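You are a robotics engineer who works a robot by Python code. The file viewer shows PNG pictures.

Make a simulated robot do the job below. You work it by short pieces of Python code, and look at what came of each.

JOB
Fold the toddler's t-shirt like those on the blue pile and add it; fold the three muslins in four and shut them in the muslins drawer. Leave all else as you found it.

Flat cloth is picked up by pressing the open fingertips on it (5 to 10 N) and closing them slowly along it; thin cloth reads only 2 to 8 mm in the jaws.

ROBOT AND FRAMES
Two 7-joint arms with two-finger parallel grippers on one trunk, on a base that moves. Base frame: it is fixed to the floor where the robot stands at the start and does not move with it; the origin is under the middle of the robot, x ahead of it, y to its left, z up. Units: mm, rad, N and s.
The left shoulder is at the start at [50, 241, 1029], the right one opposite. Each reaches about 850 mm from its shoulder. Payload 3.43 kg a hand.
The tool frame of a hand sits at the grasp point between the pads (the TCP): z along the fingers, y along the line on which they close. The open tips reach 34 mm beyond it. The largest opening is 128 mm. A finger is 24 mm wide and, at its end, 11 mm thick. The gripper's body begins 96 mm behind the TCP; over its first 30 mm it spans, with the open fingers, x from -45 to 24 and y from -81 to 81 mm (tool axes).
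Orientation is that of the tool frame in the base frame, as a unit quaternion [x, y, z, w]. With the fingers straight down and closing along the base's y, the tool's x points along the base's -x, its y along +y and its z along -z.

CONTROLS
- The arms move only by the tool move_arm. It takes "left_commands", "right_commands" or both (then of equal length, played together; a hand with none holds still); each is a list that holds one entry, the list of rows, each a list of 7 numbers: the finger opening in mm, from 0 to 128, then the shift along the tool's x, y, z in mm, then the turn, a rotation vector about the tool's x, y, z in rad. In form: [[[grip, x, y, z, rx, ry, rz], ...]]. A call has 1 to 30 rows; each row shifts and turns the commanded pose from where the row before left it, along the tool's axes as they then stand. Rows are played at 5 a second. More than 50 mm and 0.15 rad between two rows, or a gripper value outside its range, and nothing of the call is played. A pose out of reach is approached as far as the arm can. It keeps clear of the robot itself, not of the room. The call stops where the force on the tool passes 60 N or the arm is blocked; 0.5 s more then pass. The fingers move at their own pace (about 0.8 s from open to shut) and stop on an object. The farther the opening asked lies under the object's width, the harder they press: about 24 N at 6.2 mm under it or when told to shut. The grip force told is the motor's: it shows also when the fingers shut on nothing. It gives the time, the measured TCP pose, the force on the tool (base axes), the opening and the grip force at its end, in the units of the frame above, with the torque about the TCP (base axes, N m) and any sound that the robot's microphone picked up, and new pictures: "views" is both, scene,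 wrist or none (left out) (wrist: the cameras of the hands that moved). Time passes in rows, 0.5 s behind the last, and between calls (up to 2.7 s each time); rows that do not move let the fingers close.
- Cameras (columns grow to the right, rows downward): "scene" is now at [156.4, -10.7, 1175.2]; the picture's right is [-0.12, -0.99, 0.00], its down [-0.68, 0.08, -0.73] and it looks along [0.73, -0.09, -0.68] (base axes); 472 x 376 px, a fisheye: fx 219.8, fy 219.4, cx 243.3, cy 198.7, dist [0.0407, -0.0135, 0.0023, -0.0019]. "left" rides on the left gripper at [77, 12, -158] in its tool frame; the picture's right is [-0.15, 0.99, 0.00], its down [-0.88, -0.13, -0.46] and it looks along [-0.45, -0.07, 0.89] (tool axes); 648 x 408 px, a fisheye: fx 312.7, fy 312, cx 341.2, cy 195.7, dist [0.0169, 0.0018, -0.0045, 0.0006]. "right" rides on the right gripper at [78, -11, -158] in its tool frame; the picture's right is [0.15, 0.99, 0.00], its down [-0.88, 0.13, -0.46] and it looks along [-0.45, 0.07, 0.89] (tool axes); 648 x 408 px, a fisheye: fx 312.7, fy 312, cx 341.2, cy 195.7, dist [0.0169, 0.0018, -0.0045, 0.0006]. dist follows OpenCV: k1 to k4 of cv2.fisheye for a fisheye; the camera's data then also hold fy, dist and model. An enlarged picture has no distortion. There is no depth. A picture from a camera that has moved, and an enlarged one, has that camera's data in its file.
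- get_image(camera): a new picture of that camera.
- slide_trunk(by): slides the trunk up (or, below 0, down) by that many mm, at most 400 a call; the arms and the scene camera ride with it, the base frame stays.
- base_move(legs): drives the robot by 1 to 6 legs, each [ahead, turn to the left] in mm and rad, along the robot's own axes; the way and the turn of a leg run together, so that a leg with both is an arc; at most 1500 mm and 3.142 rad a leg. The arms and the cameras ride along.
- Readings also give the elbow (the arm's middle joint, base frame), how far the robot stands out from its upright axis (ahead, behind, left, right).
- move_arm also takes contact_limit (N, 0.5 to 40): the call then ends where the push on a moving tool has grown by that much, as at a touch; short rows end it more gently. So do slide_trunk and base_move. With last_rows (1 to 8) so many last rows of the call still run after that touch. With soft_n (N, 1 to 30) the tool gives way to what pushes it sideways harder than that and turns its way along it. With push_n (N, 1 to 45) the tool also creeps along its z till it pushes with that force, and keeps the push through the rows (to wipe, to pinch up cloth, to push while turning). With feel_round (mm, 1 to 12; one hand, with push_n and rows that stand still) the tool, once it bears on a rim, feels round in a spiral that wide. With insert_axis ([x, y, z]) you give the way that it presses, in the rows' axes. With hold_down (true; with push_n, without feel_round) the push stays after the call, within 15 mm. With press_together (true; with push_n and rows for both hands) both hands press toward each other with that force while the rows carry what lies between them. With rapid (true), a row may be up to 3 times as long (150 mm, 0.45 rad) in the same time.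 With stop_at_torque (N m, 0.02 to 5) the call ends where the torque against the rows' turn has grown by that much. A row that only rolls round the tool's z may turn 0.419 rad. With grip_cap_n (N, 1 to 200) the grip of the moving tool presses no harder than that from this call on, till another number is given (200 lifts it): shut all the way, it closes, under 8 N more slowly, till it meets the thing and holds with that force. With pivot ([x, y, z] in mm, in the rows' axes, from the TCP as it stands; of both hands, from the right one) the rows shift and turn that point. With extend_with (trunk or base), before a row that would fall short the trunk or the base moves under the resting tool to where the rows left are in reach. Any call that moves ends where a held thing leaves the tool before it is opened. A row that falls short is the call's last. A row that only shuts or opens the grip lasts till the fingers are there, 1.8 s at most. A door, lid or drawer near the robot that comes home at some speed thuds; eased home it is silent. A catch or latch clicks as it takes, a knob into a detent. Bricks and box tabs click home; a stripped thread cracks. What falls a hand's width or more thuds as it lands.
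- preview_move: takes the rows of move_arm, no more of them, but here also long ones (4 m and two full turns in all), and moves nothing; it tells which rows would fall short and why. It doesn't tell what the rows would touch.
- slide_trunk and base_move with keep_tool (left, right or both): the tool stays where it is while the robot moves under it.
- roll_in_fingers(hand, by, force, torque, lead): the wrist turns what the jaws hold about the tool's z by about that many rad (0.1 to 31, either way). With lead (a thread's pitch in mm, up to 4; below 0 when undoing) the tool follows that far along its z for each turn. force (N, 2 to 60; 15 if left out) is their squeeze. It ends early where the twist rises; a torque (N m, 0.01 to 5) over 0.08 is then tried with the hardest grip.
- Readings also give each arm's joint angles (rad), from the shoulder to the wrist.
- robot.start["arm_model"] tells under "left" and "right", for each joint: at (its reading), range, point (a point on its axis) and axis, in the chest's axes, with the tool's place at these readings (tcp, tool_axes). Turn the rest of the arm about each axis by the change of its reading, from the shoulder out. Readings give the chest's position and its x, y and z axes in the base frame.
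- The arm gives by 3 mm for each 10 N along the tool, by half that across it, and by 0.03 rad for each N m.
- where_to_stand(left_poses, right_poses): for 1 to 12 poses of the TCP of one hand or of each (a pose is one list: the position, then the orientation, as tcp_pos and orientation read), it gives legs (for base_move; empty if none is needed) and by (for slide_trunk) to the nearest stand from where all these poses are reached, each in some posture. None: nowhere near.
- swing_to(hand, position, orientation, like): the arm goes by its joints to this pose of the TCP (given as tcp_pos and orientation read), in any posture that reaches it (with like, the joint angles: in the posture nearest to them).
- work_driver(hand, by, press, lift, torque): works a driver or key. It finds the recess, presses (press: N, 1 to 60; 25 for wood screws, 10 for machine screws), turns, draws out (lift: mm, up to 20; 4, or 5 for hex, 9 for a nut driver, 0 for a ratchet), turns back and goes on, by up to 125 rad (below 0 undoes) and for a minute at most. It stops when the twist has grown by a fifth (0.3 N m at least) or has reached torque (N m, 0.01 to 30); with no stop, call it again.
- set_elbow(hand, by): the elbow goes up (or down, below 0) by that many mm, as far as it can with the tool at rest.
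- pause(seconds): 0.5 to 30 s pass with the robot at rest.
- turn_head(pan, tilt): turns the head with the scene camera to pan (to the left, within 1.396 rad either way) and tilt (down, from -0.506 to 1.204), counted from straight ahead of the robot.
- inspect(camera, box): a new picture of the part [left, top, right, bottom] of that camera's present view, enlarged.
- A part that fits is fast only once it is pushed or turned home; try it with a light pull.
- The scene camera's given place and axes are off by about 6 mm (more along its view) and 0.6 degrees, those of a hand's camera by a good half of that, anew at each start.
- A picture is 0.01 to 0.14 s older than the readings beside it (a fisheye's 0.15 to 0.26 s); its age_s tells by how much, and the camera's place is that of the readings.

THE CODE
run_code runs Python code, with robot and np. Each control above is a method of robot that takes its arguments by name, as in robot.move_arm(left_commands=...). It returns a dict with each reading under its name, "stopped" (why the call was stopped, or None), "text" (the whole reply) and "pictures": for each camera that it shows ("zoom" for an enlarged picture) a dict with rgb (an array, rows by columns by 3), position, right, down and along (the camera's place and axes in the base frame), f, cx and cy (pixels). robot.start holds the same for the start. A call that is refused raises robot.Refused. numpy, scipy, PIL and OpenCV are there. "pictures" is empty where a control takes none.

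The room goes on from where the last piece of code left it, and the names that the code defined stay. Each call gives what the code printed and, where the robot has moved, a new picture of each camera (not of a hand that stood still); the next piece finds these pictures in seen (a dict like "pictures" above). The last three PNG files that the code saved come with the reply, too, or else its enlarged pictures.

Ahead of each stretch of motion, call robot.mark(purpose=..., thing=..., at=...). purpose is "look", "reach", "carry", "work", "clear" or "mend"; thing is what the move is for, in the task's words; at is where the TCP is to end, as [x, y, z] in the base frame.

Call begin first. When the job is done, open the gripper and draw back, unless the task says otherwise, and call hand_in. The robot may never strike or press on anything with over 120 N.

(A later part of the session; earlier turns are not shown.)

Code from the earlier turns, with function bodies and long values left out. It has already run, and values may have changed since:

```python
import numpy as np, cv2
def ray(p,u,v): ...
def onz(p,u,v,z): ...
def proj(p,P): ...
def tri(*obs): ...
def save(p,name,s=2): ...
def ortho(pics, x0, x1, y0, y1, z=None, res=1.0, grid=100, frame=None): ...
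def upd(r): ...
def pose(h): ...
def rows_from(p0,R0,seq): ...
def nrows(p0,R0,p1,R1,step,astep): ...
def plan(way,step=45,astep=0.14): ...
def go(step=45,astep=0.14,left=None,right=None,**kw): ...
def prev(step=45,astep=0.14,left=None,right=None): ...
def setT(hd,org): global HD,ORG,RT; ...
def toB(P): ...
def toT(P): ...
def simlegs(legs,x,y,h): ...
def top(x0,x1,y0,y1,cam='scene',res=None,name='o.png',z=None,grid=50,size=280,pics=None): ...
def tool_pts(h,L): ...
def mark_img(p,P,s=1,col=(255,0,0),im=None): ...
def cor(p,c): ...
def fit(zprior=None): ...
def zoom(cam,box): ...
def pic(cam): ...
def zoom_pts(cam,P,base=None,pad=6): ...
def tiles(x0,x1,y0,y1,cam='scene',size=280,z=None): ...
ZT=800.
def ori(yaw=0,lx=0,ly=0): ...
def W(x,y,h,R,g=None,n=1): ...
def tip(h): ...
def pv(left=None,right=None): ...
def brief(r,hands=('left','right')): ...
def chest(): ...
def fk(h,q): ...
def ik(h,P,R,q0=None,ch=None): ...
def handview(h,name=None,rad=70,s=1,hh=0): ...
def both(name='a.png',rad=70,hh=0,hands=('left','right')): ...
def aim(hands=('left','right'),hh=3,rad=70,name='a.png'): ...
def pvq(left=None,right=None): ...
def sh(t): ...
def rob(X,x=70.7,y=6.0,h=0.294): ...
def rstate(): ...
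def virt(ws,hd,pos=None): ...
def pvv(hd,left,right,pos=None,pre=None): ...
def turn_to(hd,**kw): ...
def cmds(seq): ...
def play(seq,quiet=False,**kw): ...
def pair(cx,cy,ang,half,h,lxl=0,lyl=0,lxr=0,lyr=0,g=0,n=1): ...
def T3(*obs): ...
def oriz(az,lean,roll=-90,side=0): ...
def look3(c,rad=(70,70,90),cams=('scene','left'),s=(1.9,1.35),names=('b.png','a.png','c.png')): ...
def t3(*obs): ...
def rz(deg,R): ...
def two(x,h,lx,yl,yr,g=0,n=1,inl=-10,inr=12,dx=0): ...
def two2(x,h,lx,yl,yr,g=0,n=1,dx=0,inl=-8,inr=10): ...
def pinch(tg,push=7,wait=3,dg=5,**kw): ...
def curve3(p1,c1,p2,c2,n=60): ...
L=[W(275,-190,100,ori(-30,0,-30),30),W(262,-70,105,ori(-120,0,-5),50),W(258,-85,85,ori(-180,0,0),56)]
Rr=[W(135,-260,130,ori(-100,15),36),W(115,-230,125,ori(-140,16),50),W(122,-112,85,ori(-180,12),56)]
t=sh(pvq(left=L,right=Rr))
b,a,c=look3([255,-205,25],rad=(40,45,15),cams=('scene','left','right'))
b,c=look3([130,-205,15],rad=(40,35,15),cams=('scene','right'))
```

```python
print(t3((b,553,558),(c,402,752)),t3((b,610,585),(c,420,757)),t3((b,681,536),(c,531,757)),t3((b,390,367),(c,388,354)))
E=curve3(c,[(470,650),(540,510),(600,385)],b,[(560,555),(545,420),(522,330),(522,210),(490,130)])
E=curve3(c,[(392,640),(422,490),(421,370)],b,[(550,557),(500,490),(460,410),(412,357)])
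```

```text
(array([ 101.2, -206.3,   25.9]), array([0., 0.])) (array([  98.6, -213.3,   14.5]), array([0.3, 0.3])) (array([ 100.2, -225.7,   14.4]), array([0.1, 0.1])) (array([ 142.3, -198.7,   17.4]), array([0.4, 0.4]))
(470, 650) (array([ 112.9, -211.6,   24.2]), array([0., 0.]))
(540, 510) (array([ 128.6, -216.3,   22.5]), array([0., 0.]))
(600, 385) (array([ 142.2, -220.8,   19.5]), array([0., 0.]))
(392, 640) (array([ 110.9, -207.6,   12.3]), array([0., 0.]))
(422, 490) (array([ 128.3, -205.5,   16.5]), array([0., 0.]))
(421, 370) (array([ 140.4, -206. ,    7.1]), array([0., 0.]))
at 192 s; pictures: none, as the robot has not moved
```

```python
R_=ori(-180,0,0)
L=[W(250,20,130,ori(-130,5,-20),50),W(215,70,130,ori(-90,0,-50),50)]
Rr=[W(112,-200,50,ori(-180,4),26),W(110,-207,13,R_,26,3)]
t=sh(pvq(left=L,right=Rr)); print(t)
if 'every' in t:
    robot.mark(purpose='mend',thing='green muslin: upturned edge',at=list(Rr[-1][0]))
    r=go(left=L,right=Rr)
    r=go(right=[W(110,-208,12,R_,0,4),W(110,-208,12,R_,0,3)])
    if r['right_grip_width']>1.0:
        r=go(right=[W(118,-200,70,R_,0,4)])
    b,c=look3([140,-190,35],rad=(55,55,35),cams=('scene','right'))
```

```text
every row is in reach
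t=195.4 stopped=None
  left tip=[215.4  67.8 129.6] F=[0.6 1.1 0.5] w=50.0 gf=0.1 q=[ 1.76  1.76 -1.88  2.04  2.28 -1.   -1.18]
  right tip=[ 110.4 -206.2   13.4] F=[ 0.4 -0.5  0.1] w=25.4 gf=0.1 q=[ 1.42  0.26 -1.61  1.78 -1.73  1.52  1.15]
t=202.7 stopped=None
  right tip=[ 110.4 -205.7   11.9] F=[-0.2 -0.3 -0.9] w=2.3 gf=19.0 q=[ 1.42  0.26 -1.61  1.78 -1.73  1.52  1.15]
t=204.0 stopped=None
  right tip=[ 118.9 -200.9   70.9] F=[-0.1  0.5  1.5] w=2.3 gf=19.3 q=[ 1.51  0.24 -1.52  1.76 -1.62  1.61  1.14]
at 204 s; pictures: scene, right, left, b.png, a.png
```

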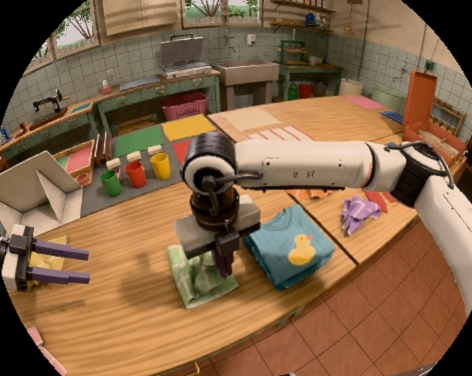

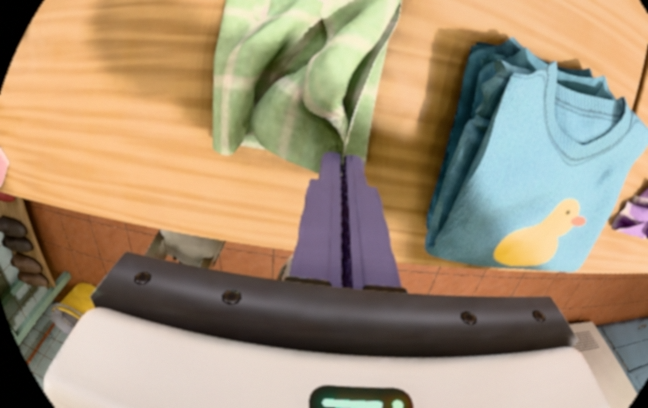

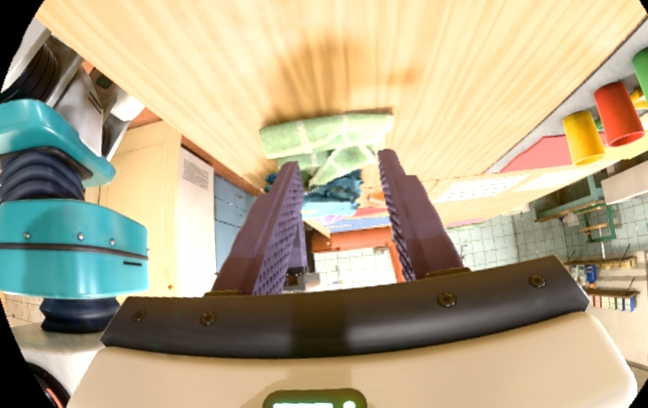

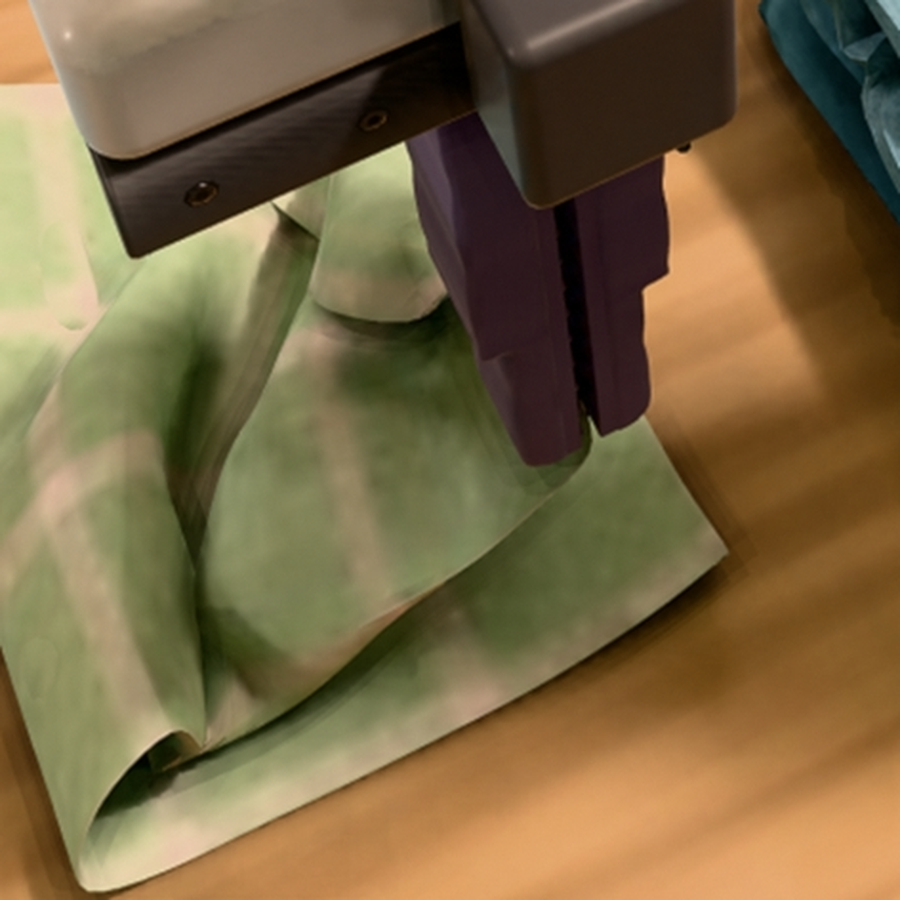

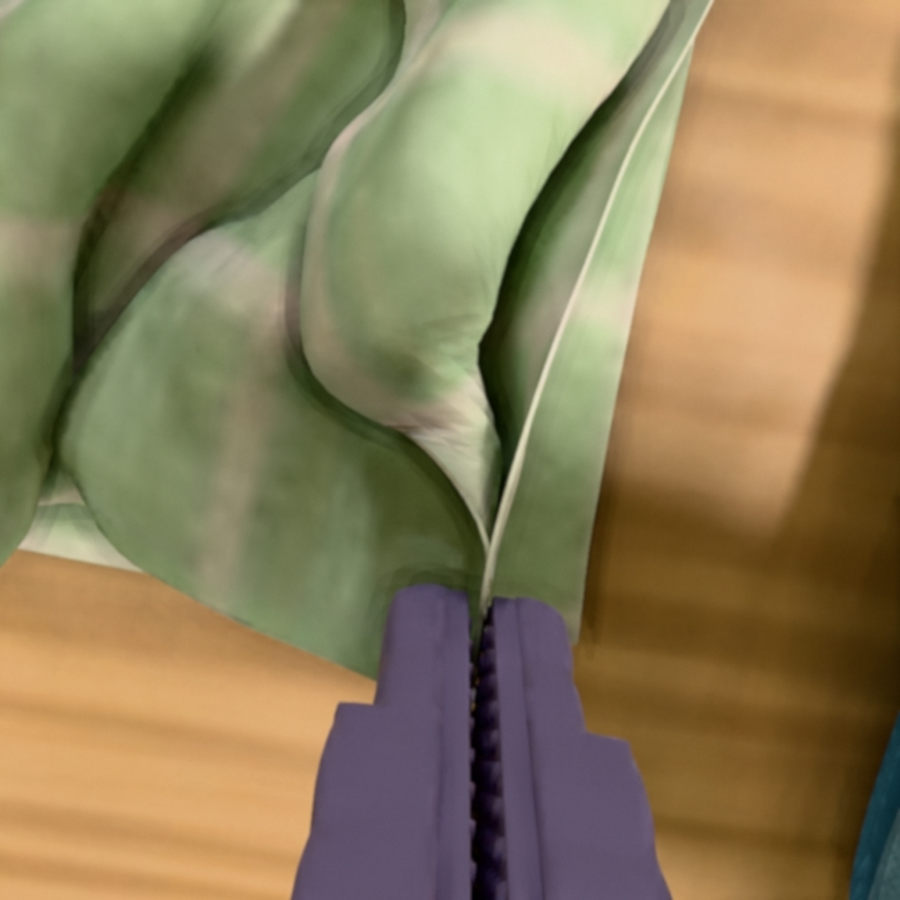

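```python
Rr=[W(160,-160,200,ori(-160,10),0),W(205,-165,330,ori(-125,25,5),0),W(230,-190,440,ori(-90,40,10),0),W(230,-190,440,ori(-90,40,10),0,4)]
L=[W(215,60,170,ori(-90,0,-55),60),W(215,50,210,ori(-90,0,-62),70),W(215,40,250,ori(-90,0,-70),80),W(215,40,250,ori(-90,0,-70),80)]
t=sh(pvq(left=L,right=Rr)); print(t)
if 'every' in t:
    robot.mark(purpose='mend',thing='green muslin: lift it to hang',at=list(Rr[-1][0]))
    r=go(left=L,right=Rr,step=28,astep=.1)
    b,a,c=look3([230,-170,230],rad=(80,90,200),cams=('scene','left','right'))
```

```text
every row is in reach
t=208.6 stopped=None
  left tip=[214.2  40.3 251.2] F=[0.2 0.1 0.4] w=80.0 gf=0.1 q=[ 1.85  1.8  -1.8   2.02  2.65 -1.03 -1.28]
  right tip=[ 230.1 -188.4  439.6] F=[-0.4  1.1 -0.1] w=2.3 gf=19.4 q=[ 2.01  0.25 -1.1   1.56 -1.63  1.61 -0.57]
at 209 s; pictures: scene, right, left, b.png, a.png, c.png
```

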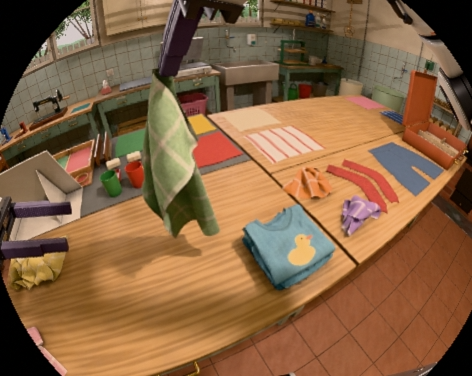

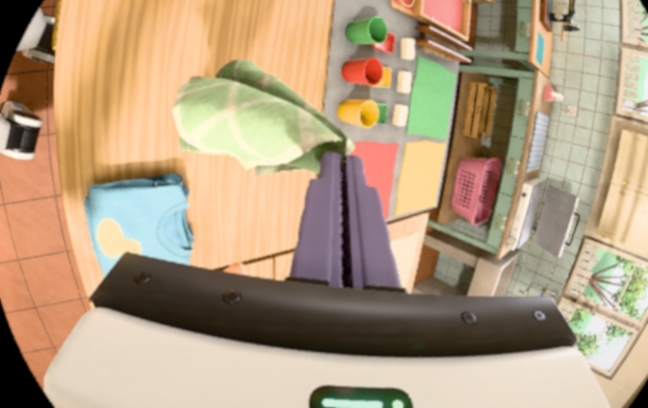

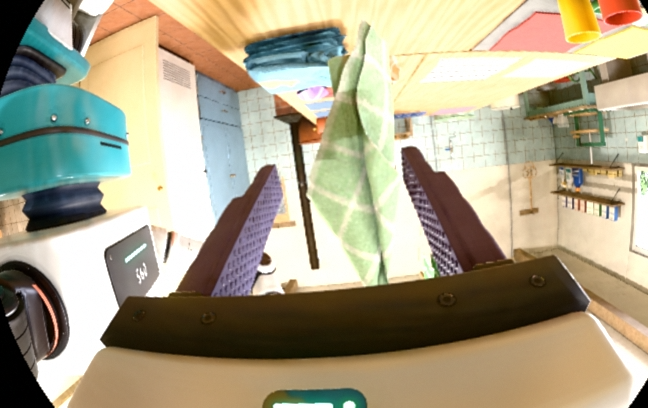

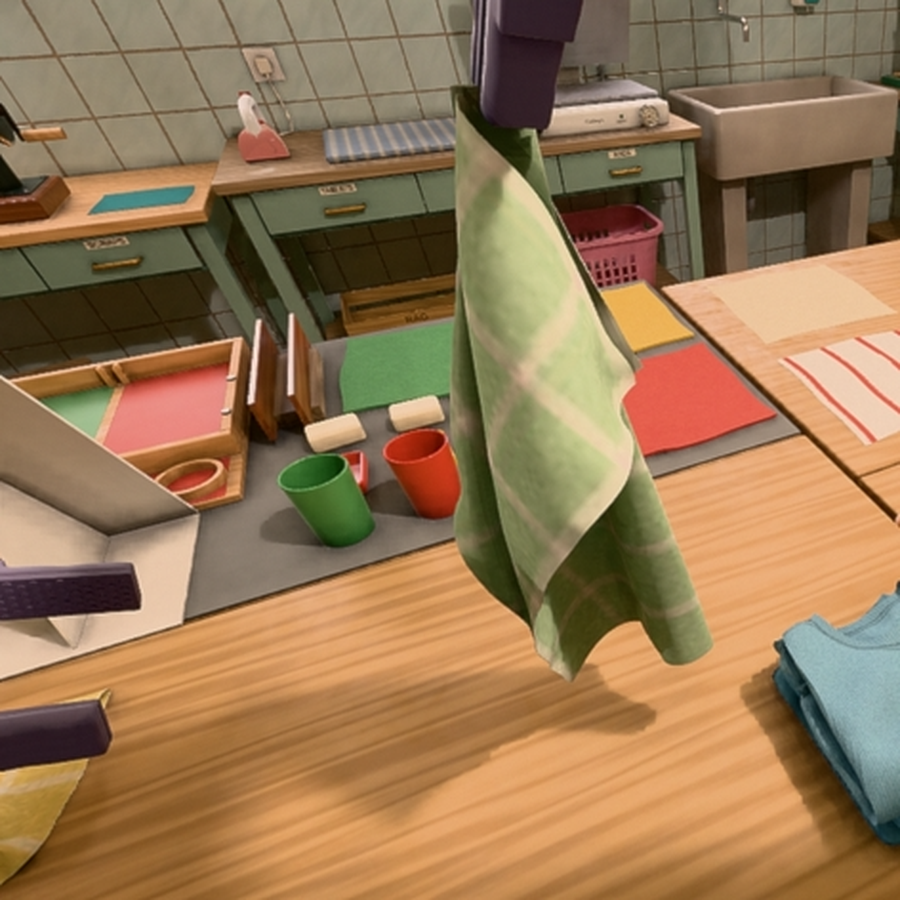

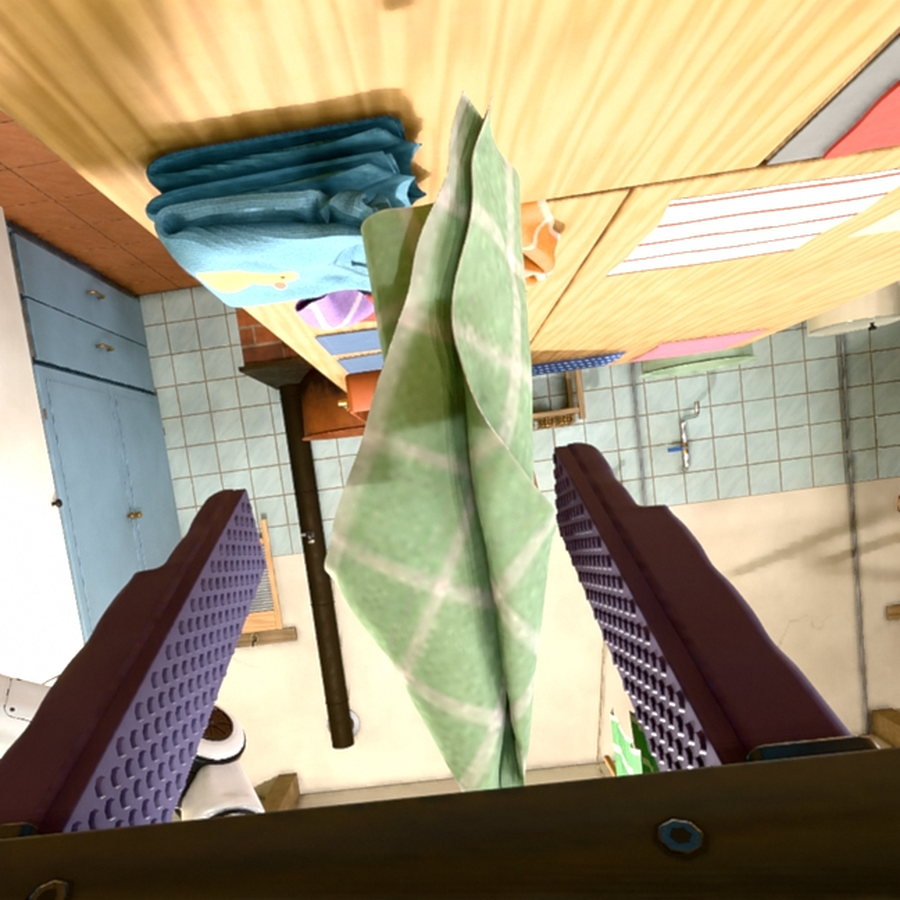

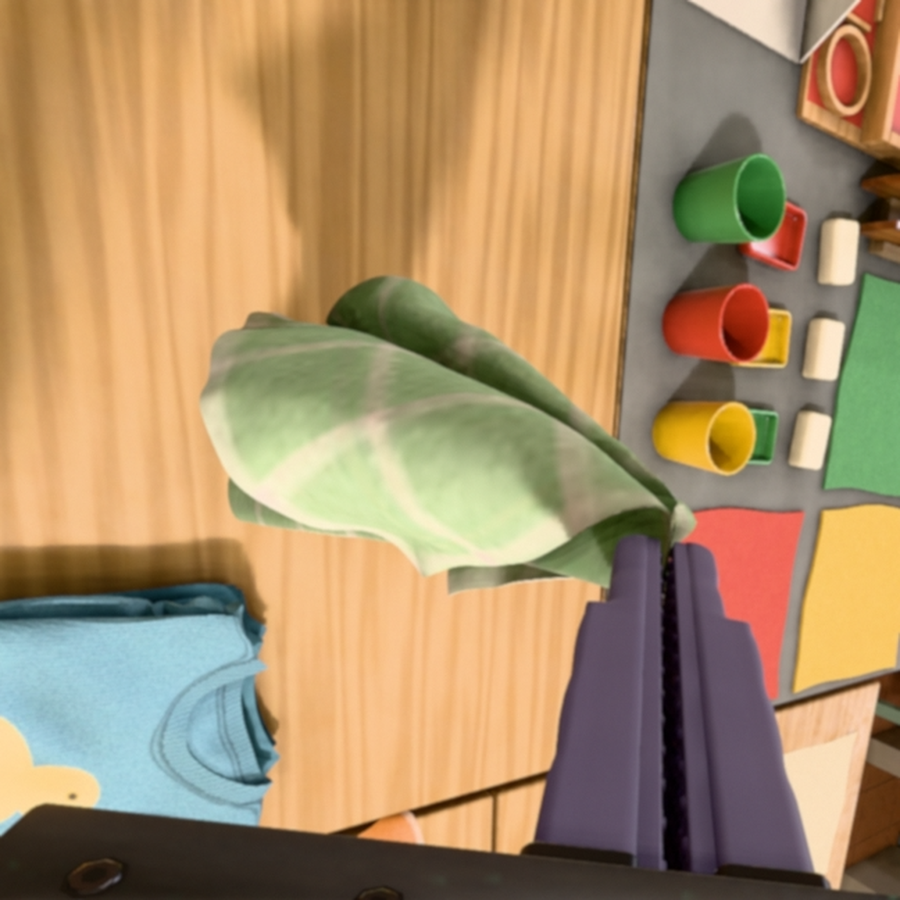

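```python
b,a=look3([235,-185,100],rad=(40,80,60),cams=('scene','left'))
```

```text
at 210 s; pictures: b.png, a.png
```

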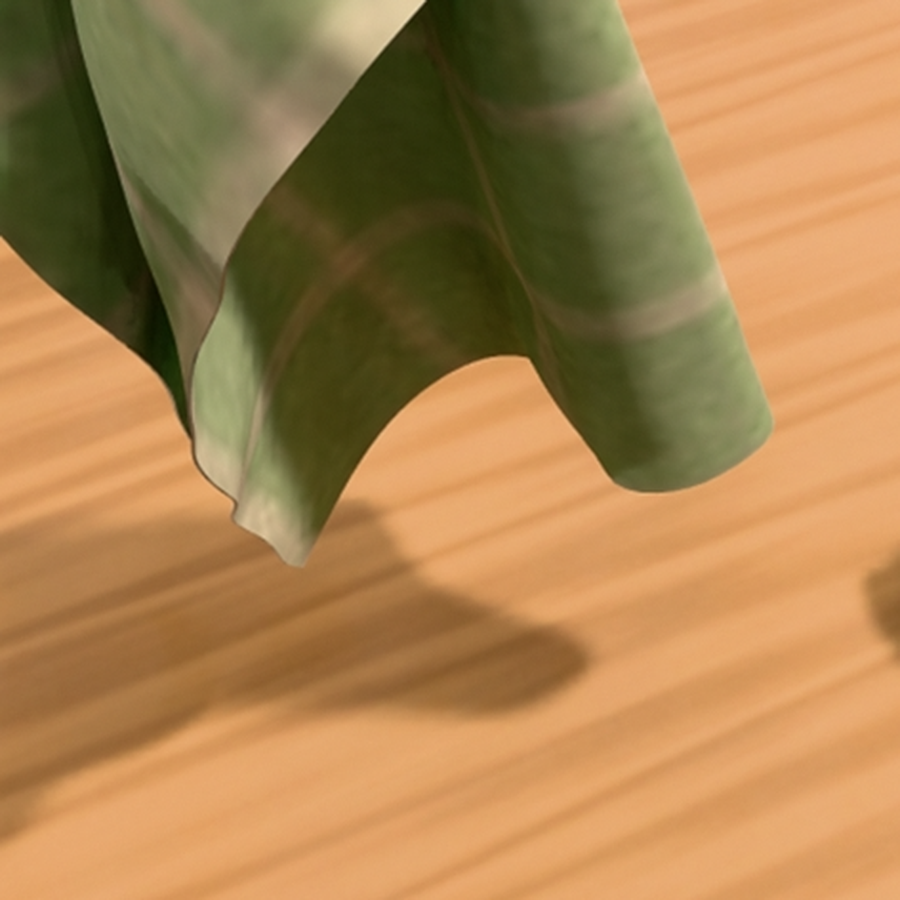

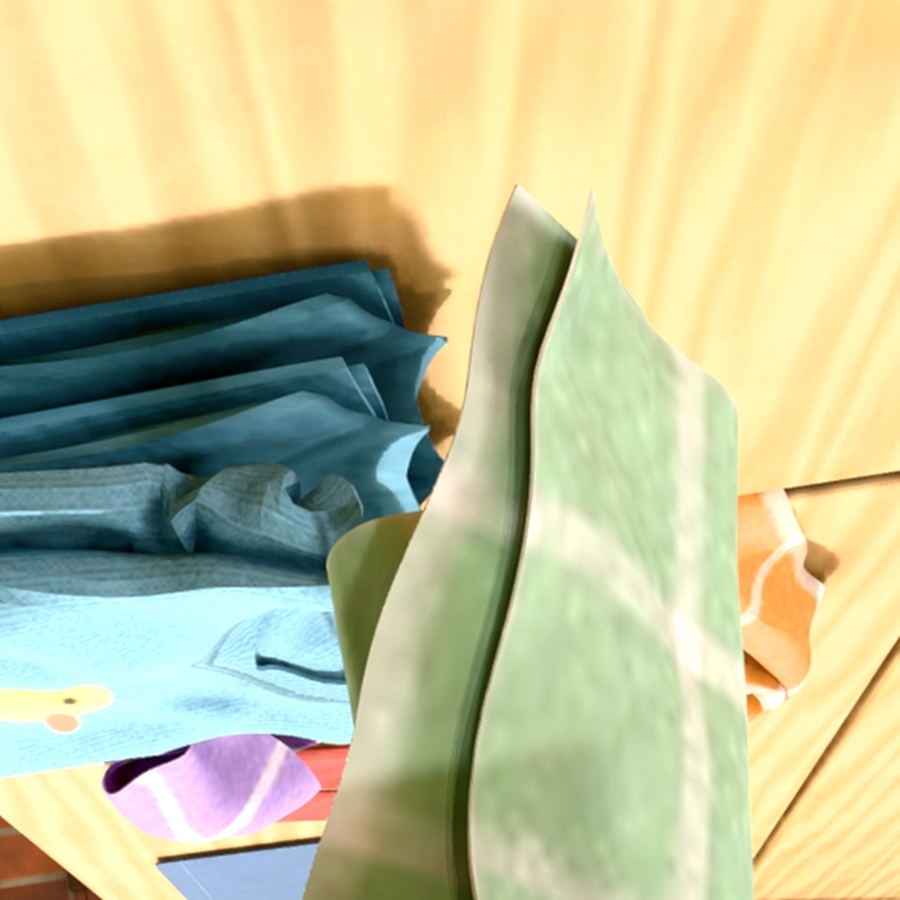

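```python
Rr=[W(228,-200,450,ori(-150,36,12),0),W(222,-210,455,ori(-210,32,15),0),W(215,-215,460,ori(-262,30,20),0),W(215,-215,460,ori(-262,30,20),0,6)]
L=[W(215,25,220,ori(-90,0,-70),70),W(215,10,190,ori(-90,0,-70),70),W(215,-20,150,ori(-90,0,-68),64),W(215,-20,150,ori(-90,0,-68),64)]
t=sh(pvq(left=L+[W(215,-170,115,ori(-90,0,-68)),W(250,70,230,ori(-90,15,-10)),W(120,70,15,ori(-90,0,-10))],right=Rr+[Rr[-1],W(250,-255,230,ori(-270,15,35)),W(120,-255,15,ori(-270,0,25))])); print(t)
if 'every' in t:
    robot.mark(purpose='mend',thing='green muslin: lower end of its fold',at=list(W(215,-170,115,ori(-90,0,-68))[0]))
    r=go(left=L,right=Rr,step=28,astep=.11)
    b,a=look3([215,-190,130],rad=(70,90,80),cams=('scene','left'))
```

```text
every row is in reach
t=217.6 stopped=None
  left tip=[216.  -18.6 148.9] F=[-0.3  1.1  0.3] w=63.8 gf=0.1 q=[ 1.7   1.61 -2.03  2.04  2.73 -0.7  -1.57]
  right tip=[ 214.3 -216.2  459.5] F=[ 0.4 -0.1 -0.9] w=2.3 gf=19.5 q=[ 2.    0.31 -1.04  1.38 -1.41  1.66  2.29]
at 218 s; pictures: scene, right, left, b.png, a.png
```

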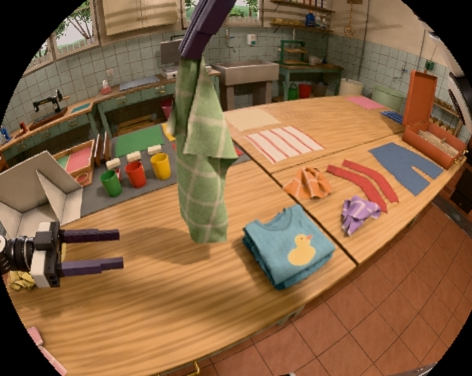

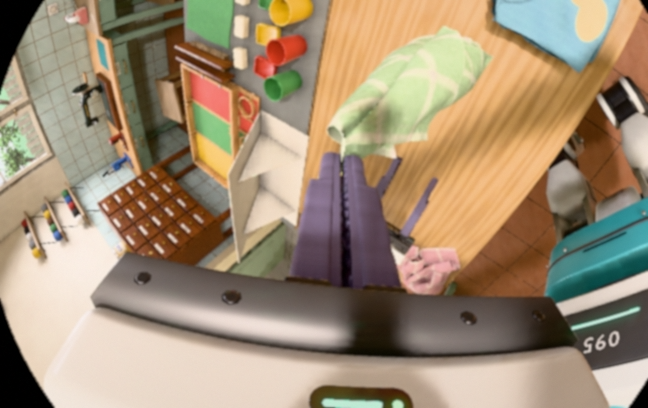

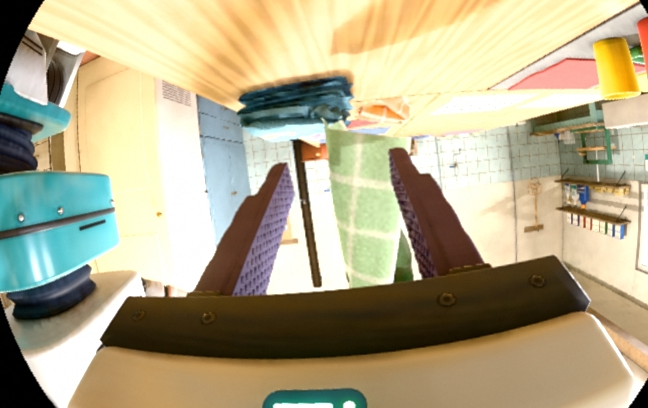

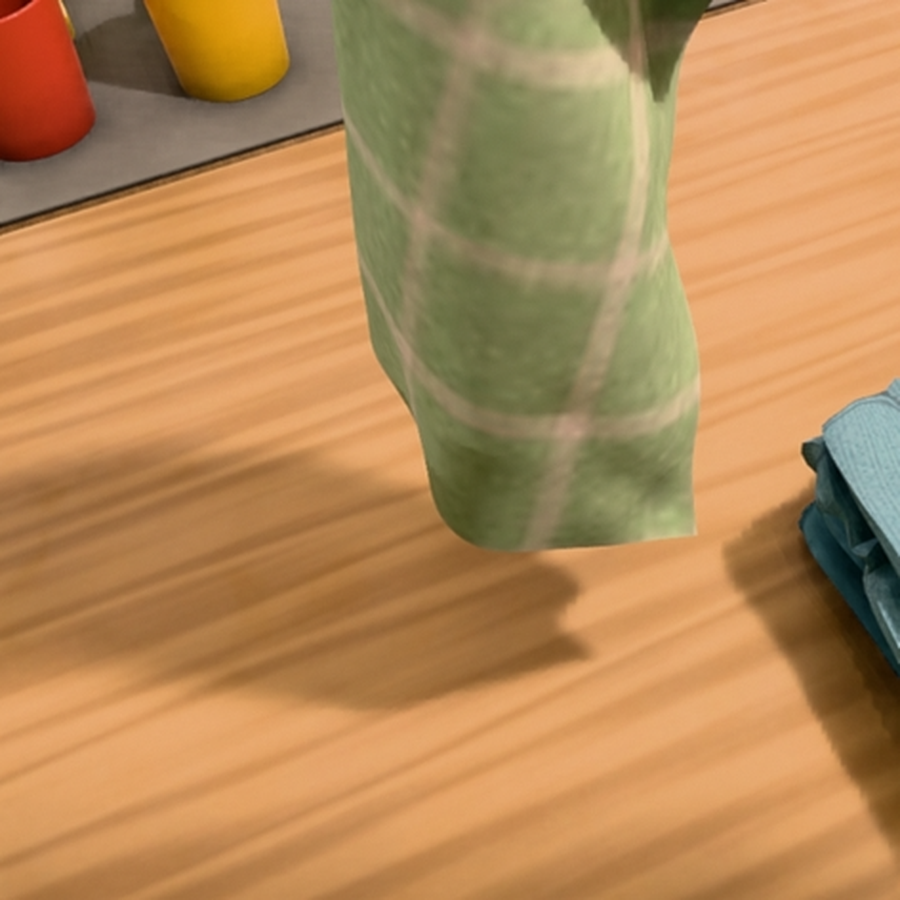

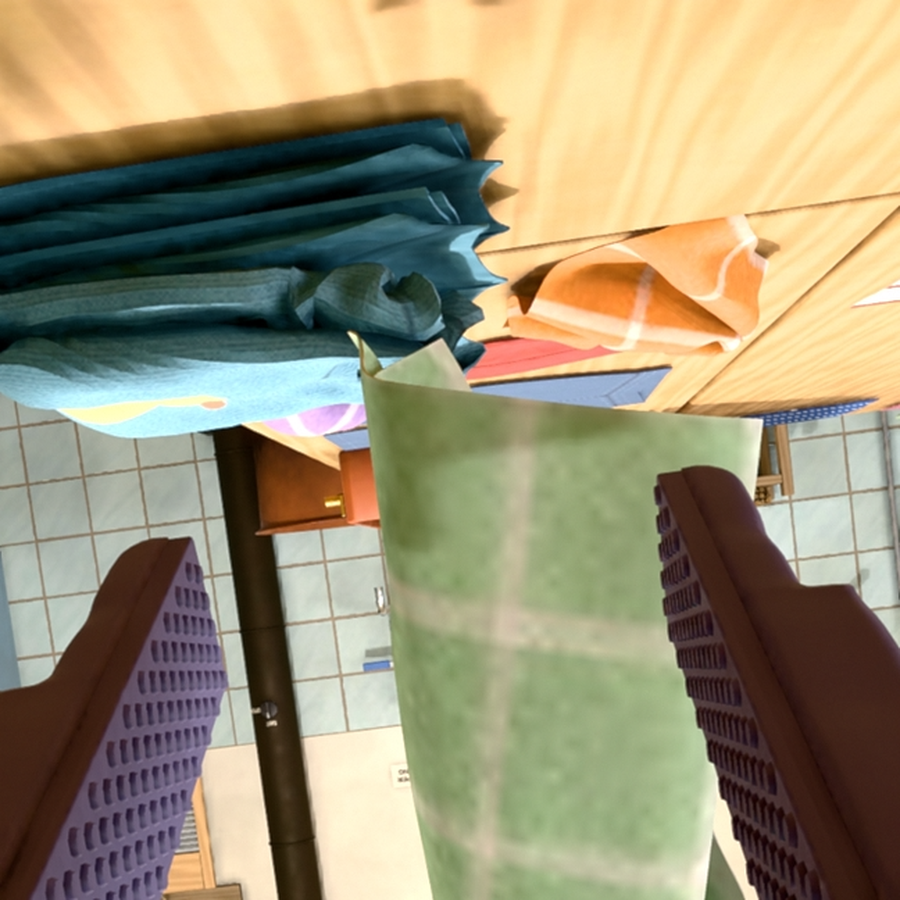

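```python
b,a,c=look3([235,-190,130],rad=(80,80,70),cams=('scene','left','right'))
```

```text
at 219 s; pictures: b.png, a.png, c.png
```

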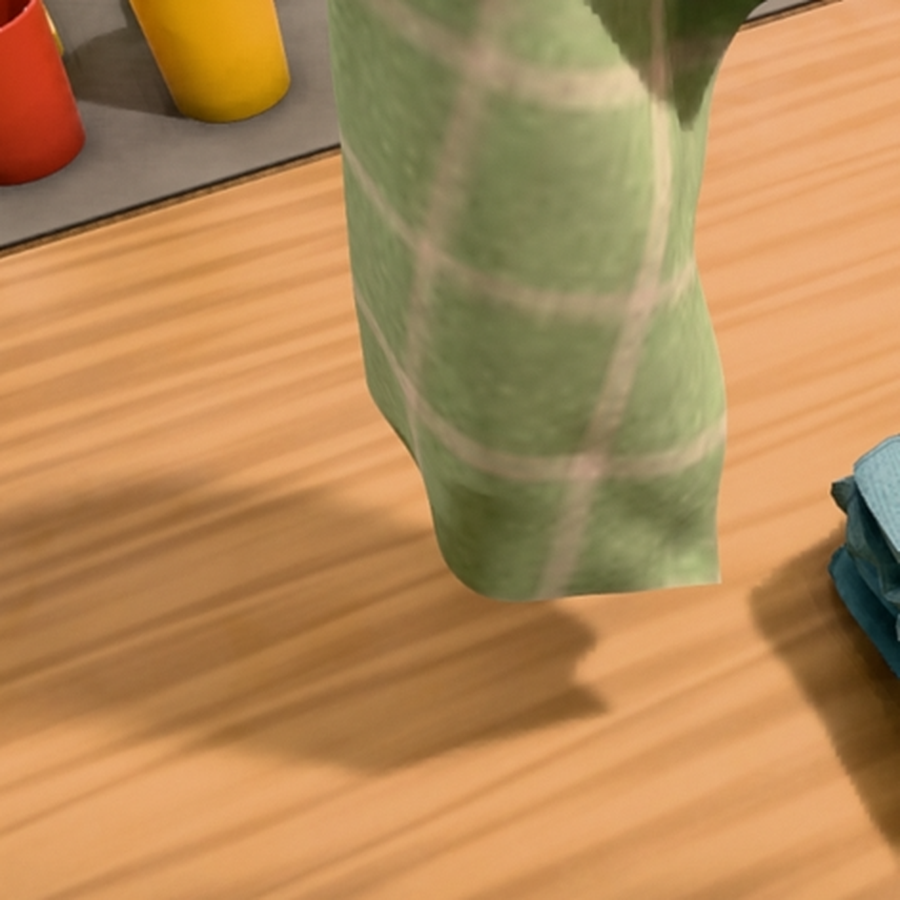

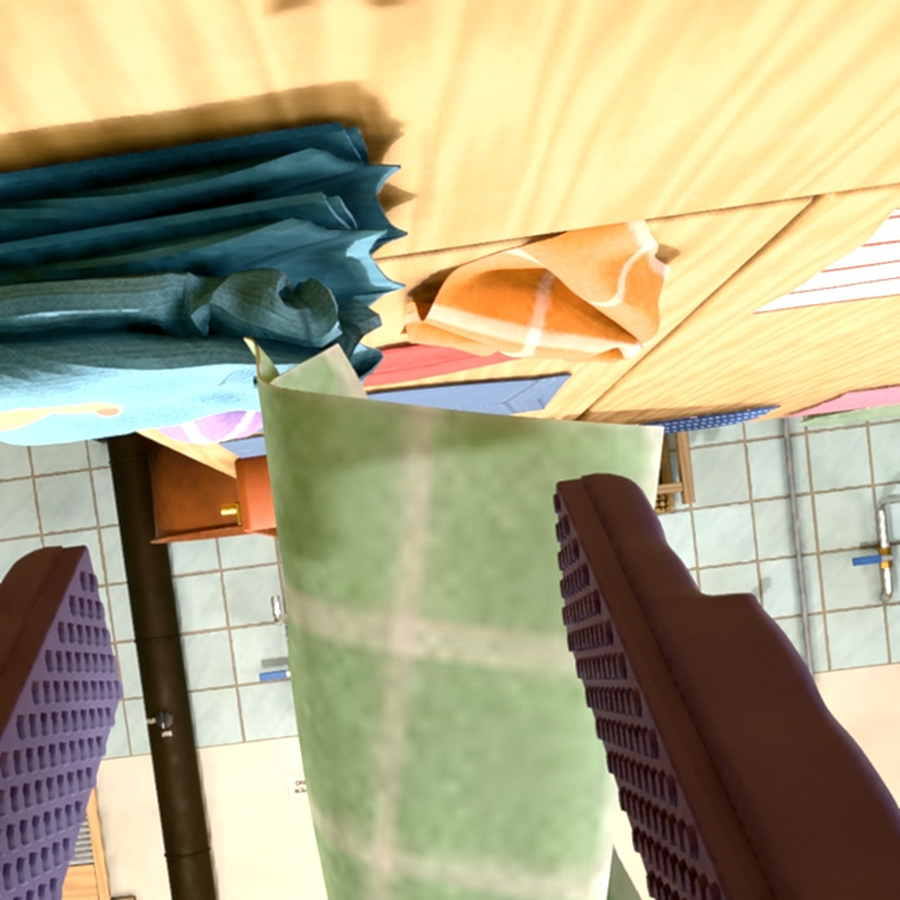

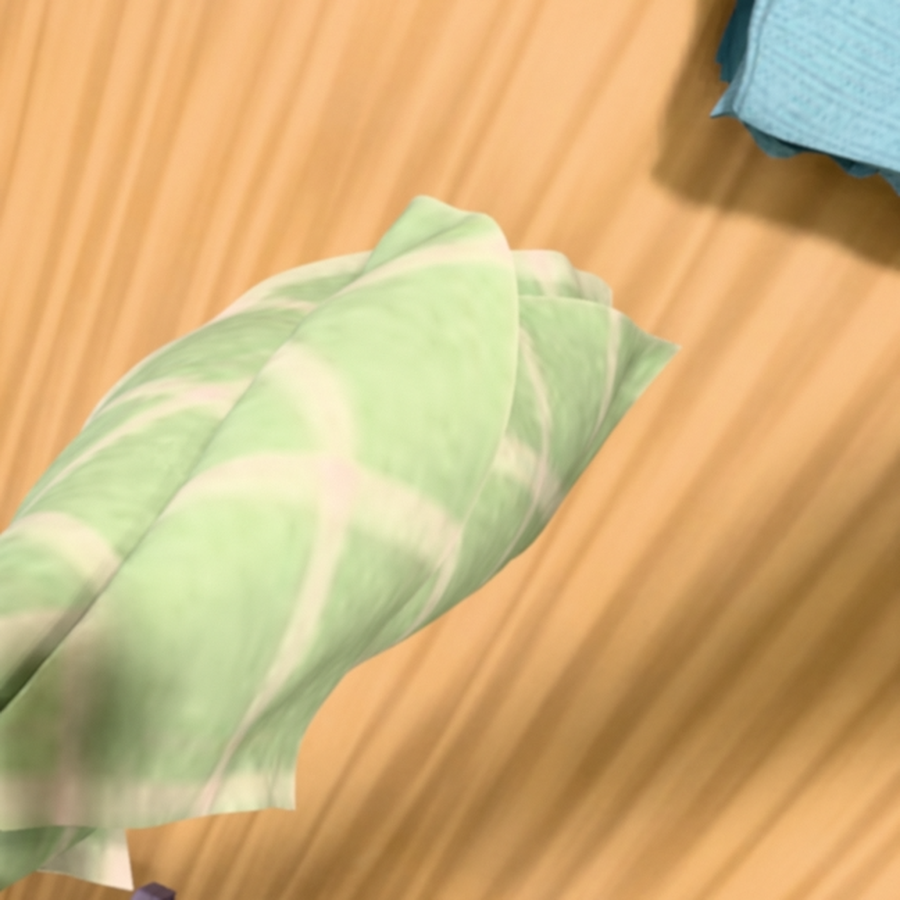

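```python
print('Knear',t3((b,720,582),(a,243,338)))
print('stripe',t3((b,417,460),(a,420,408)),t3((b,410,400),(a,402,635)))
print('loop',t3((b,368,390),(a,655,428)))
E=curve3(a,[(270,385),(340,395),(500,417),(580,422),(630,425)],b,[(720,582),(550,598),(480,595),(440,550),(420,465),(395,430),(368,390)])
print('K far ray', [toT(onz(a,340/a['k'],343/a['k'],ZT+h)).round() for h in(60,70,80)])
```

```text
Knear (array([ 185.5, -239.6,   76.2]), array([0.3, 0.3]))
stripe (array([ 237.3, -167.4,  114.7]), array([5.6, 5.6])) (array([ 221.3, -168.1,  164.9]), array([0.6, 0.6]))
loop (array([ 283.9, -162.8,  119.7]), array([5.9, 5.9]))
(270, 385) (array([ 196.9, -174.6,   99.3]), array([0., 0.]))
(340, 395) (array([ 214.3, -164.9,  105.3]), array([0.1, 0.1]))
(500, 417) (array([ 252.2, -166.6,  115.9]), array([0.1, 0.1]))
(580, 422) (array([ 270.7, -163.4,  119.9]), array([0., 0.]))
(630, 425) (array([ 280. , -162.9,  120. ]), array([3.3, 3.3]))
K far ray [array([ 208., -380.,  860.]), array([ 211., -315.,  870.]), array([ 213., -250.,  880.])]
at 219 s; pictures: none, as the robot has not moved
```

```python
RR=rz(40,ori(-262,30,20))
RL=rz(-20,ori(-90,0,-72))
Rr=[W(205,-215,460,RR,0,8),W(205,-215,460,RR,0,5)]
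L=[W(255,-70,148,RL,64),W(255,-70,148,RL,64)]
t=sh(pvq(left=L+[W(232,-155,130,RL)],right=Rr+[Rr[-1]])); print(t)
if 'every' in t:
    robot.mark(purpose='mend',thing='green muslin: lower end of its fold',at=list(W(232,-155,130,RL)[0]))
    r=go(left=L,right=Rr,step=28,astep=.11)
```

```text
every row is in reach
t=221.2 stopped=None
  left tip=[254.6 -72.2 148.4] F=[ 0.2 -0.   0.5] w=63.8 gf=0.1 q=[ 1.38  1.17 -1.67  1.53  2.85 -1.1  -1.73]
  right tip=[ 205.9 -214.6  458.6] F=[ 0.1  0.3 -0.1] w=2.3 gf=19.3 q=[ 1.94  0.19 -0.94  0.95 -1.19  1.85  1.44]
at 221 s; pictures: scene, right, left
```

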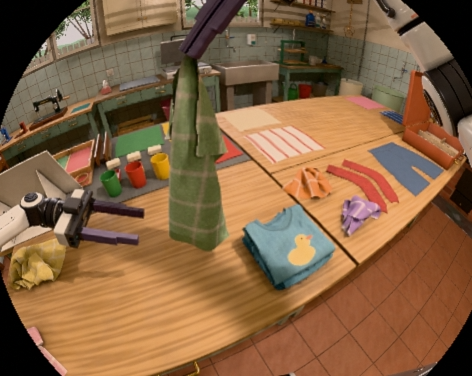

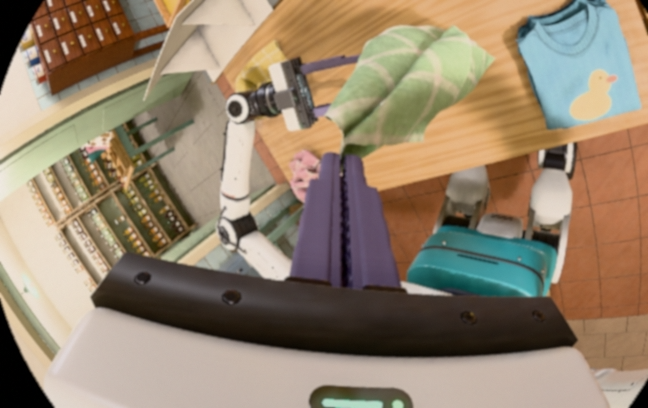

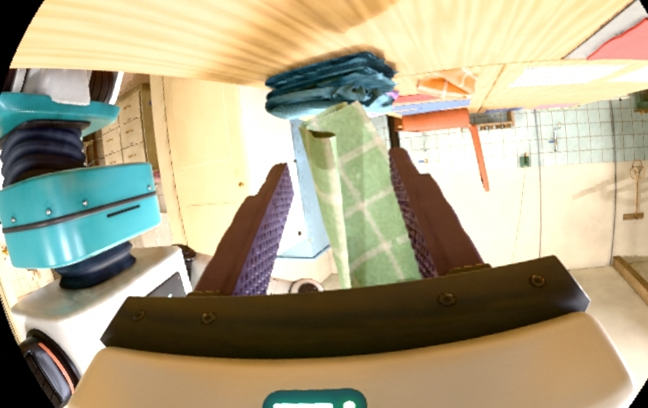

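```python
b,a=look3([225,-160,135],rad=(55,60,55),cams=('scene','left'))
```

```text
at 223 s; pictures: b.png, a.png
```

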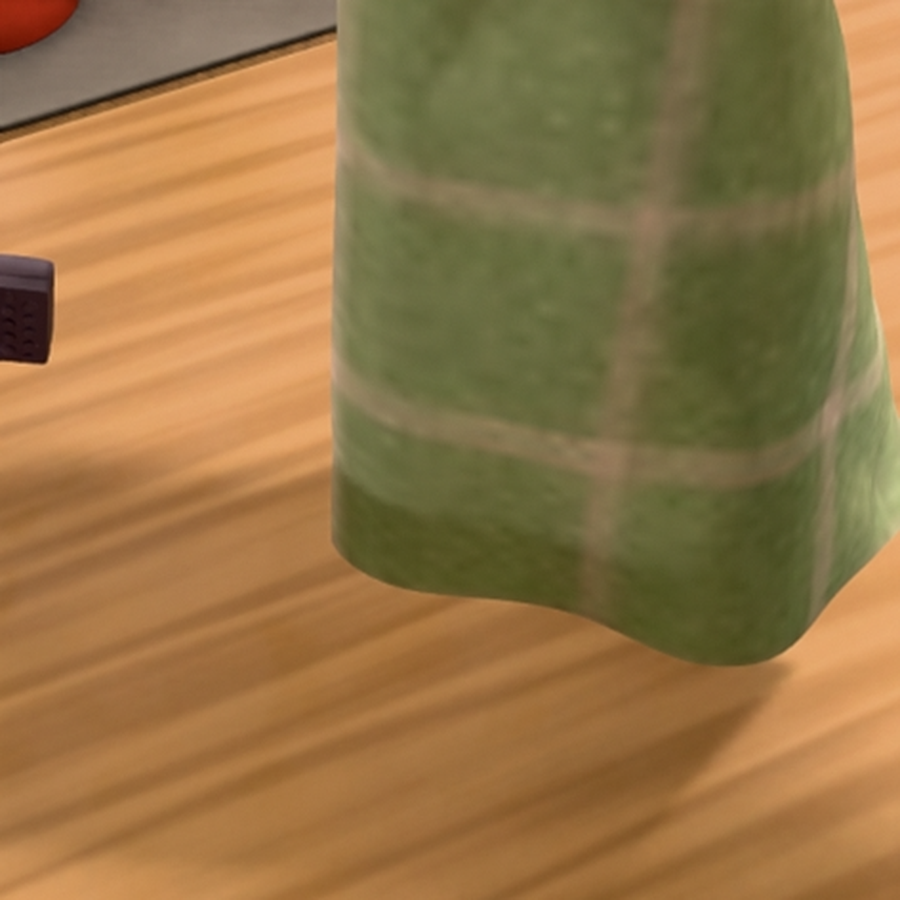

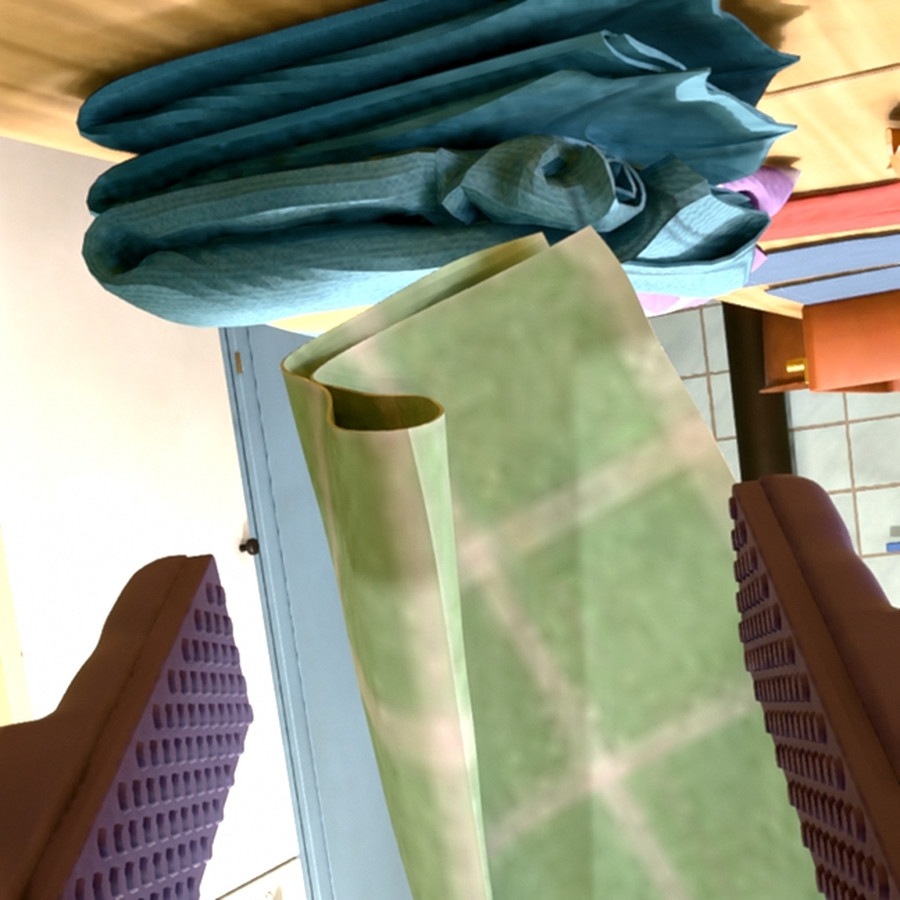

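```python
X,e=t3((b,333,545),(a,388,431)); print(X,e)
X2,e=t3((b,335,378),(a,425,735)); print(X2,e)
d=RT.inv().apply(RL.apply([0,0,1])); print(d)
T=X+d*22+np.array([0,0,16]); print(T)
if e.max()<4:
    L=[W(*(T-d*45),RL,50,3),W(*T,RL,46,4),W(*T,RL,0,1),W(*T,RL,0,2)]
    t=sh(pvq(left=L)); print(t)
    if 'every' in t:
        robot.mark(purpose='mend',thing='green muslin: lower end of its fold',at=list(L[-1][0]))
        r=go(left=L)
        b,a=look3(T,rad=(45,50,45),cams=('scene','left'))
```

```text
[ 220.4 -121.8  123. ] [0.3 0.3]
[ 213.5 -133.8  176.9] [0.7 0.7]
[-0.32528049 -0.89370079 -0.30901699]
[ 213.24382931 -141.46141739  132.20162612]
every row is in reach
t=225.8 stopped=None
  left tip=[ 212.2 -140.1  132.2] F=[0.  0.9 0.2] w=2.2 gf=24.3 q=[ 1.08  1.08 -1.35  1.7   2.64 -0.91 -1.56]
at 226 s; pictures: scene, left, b.png, a.png
```

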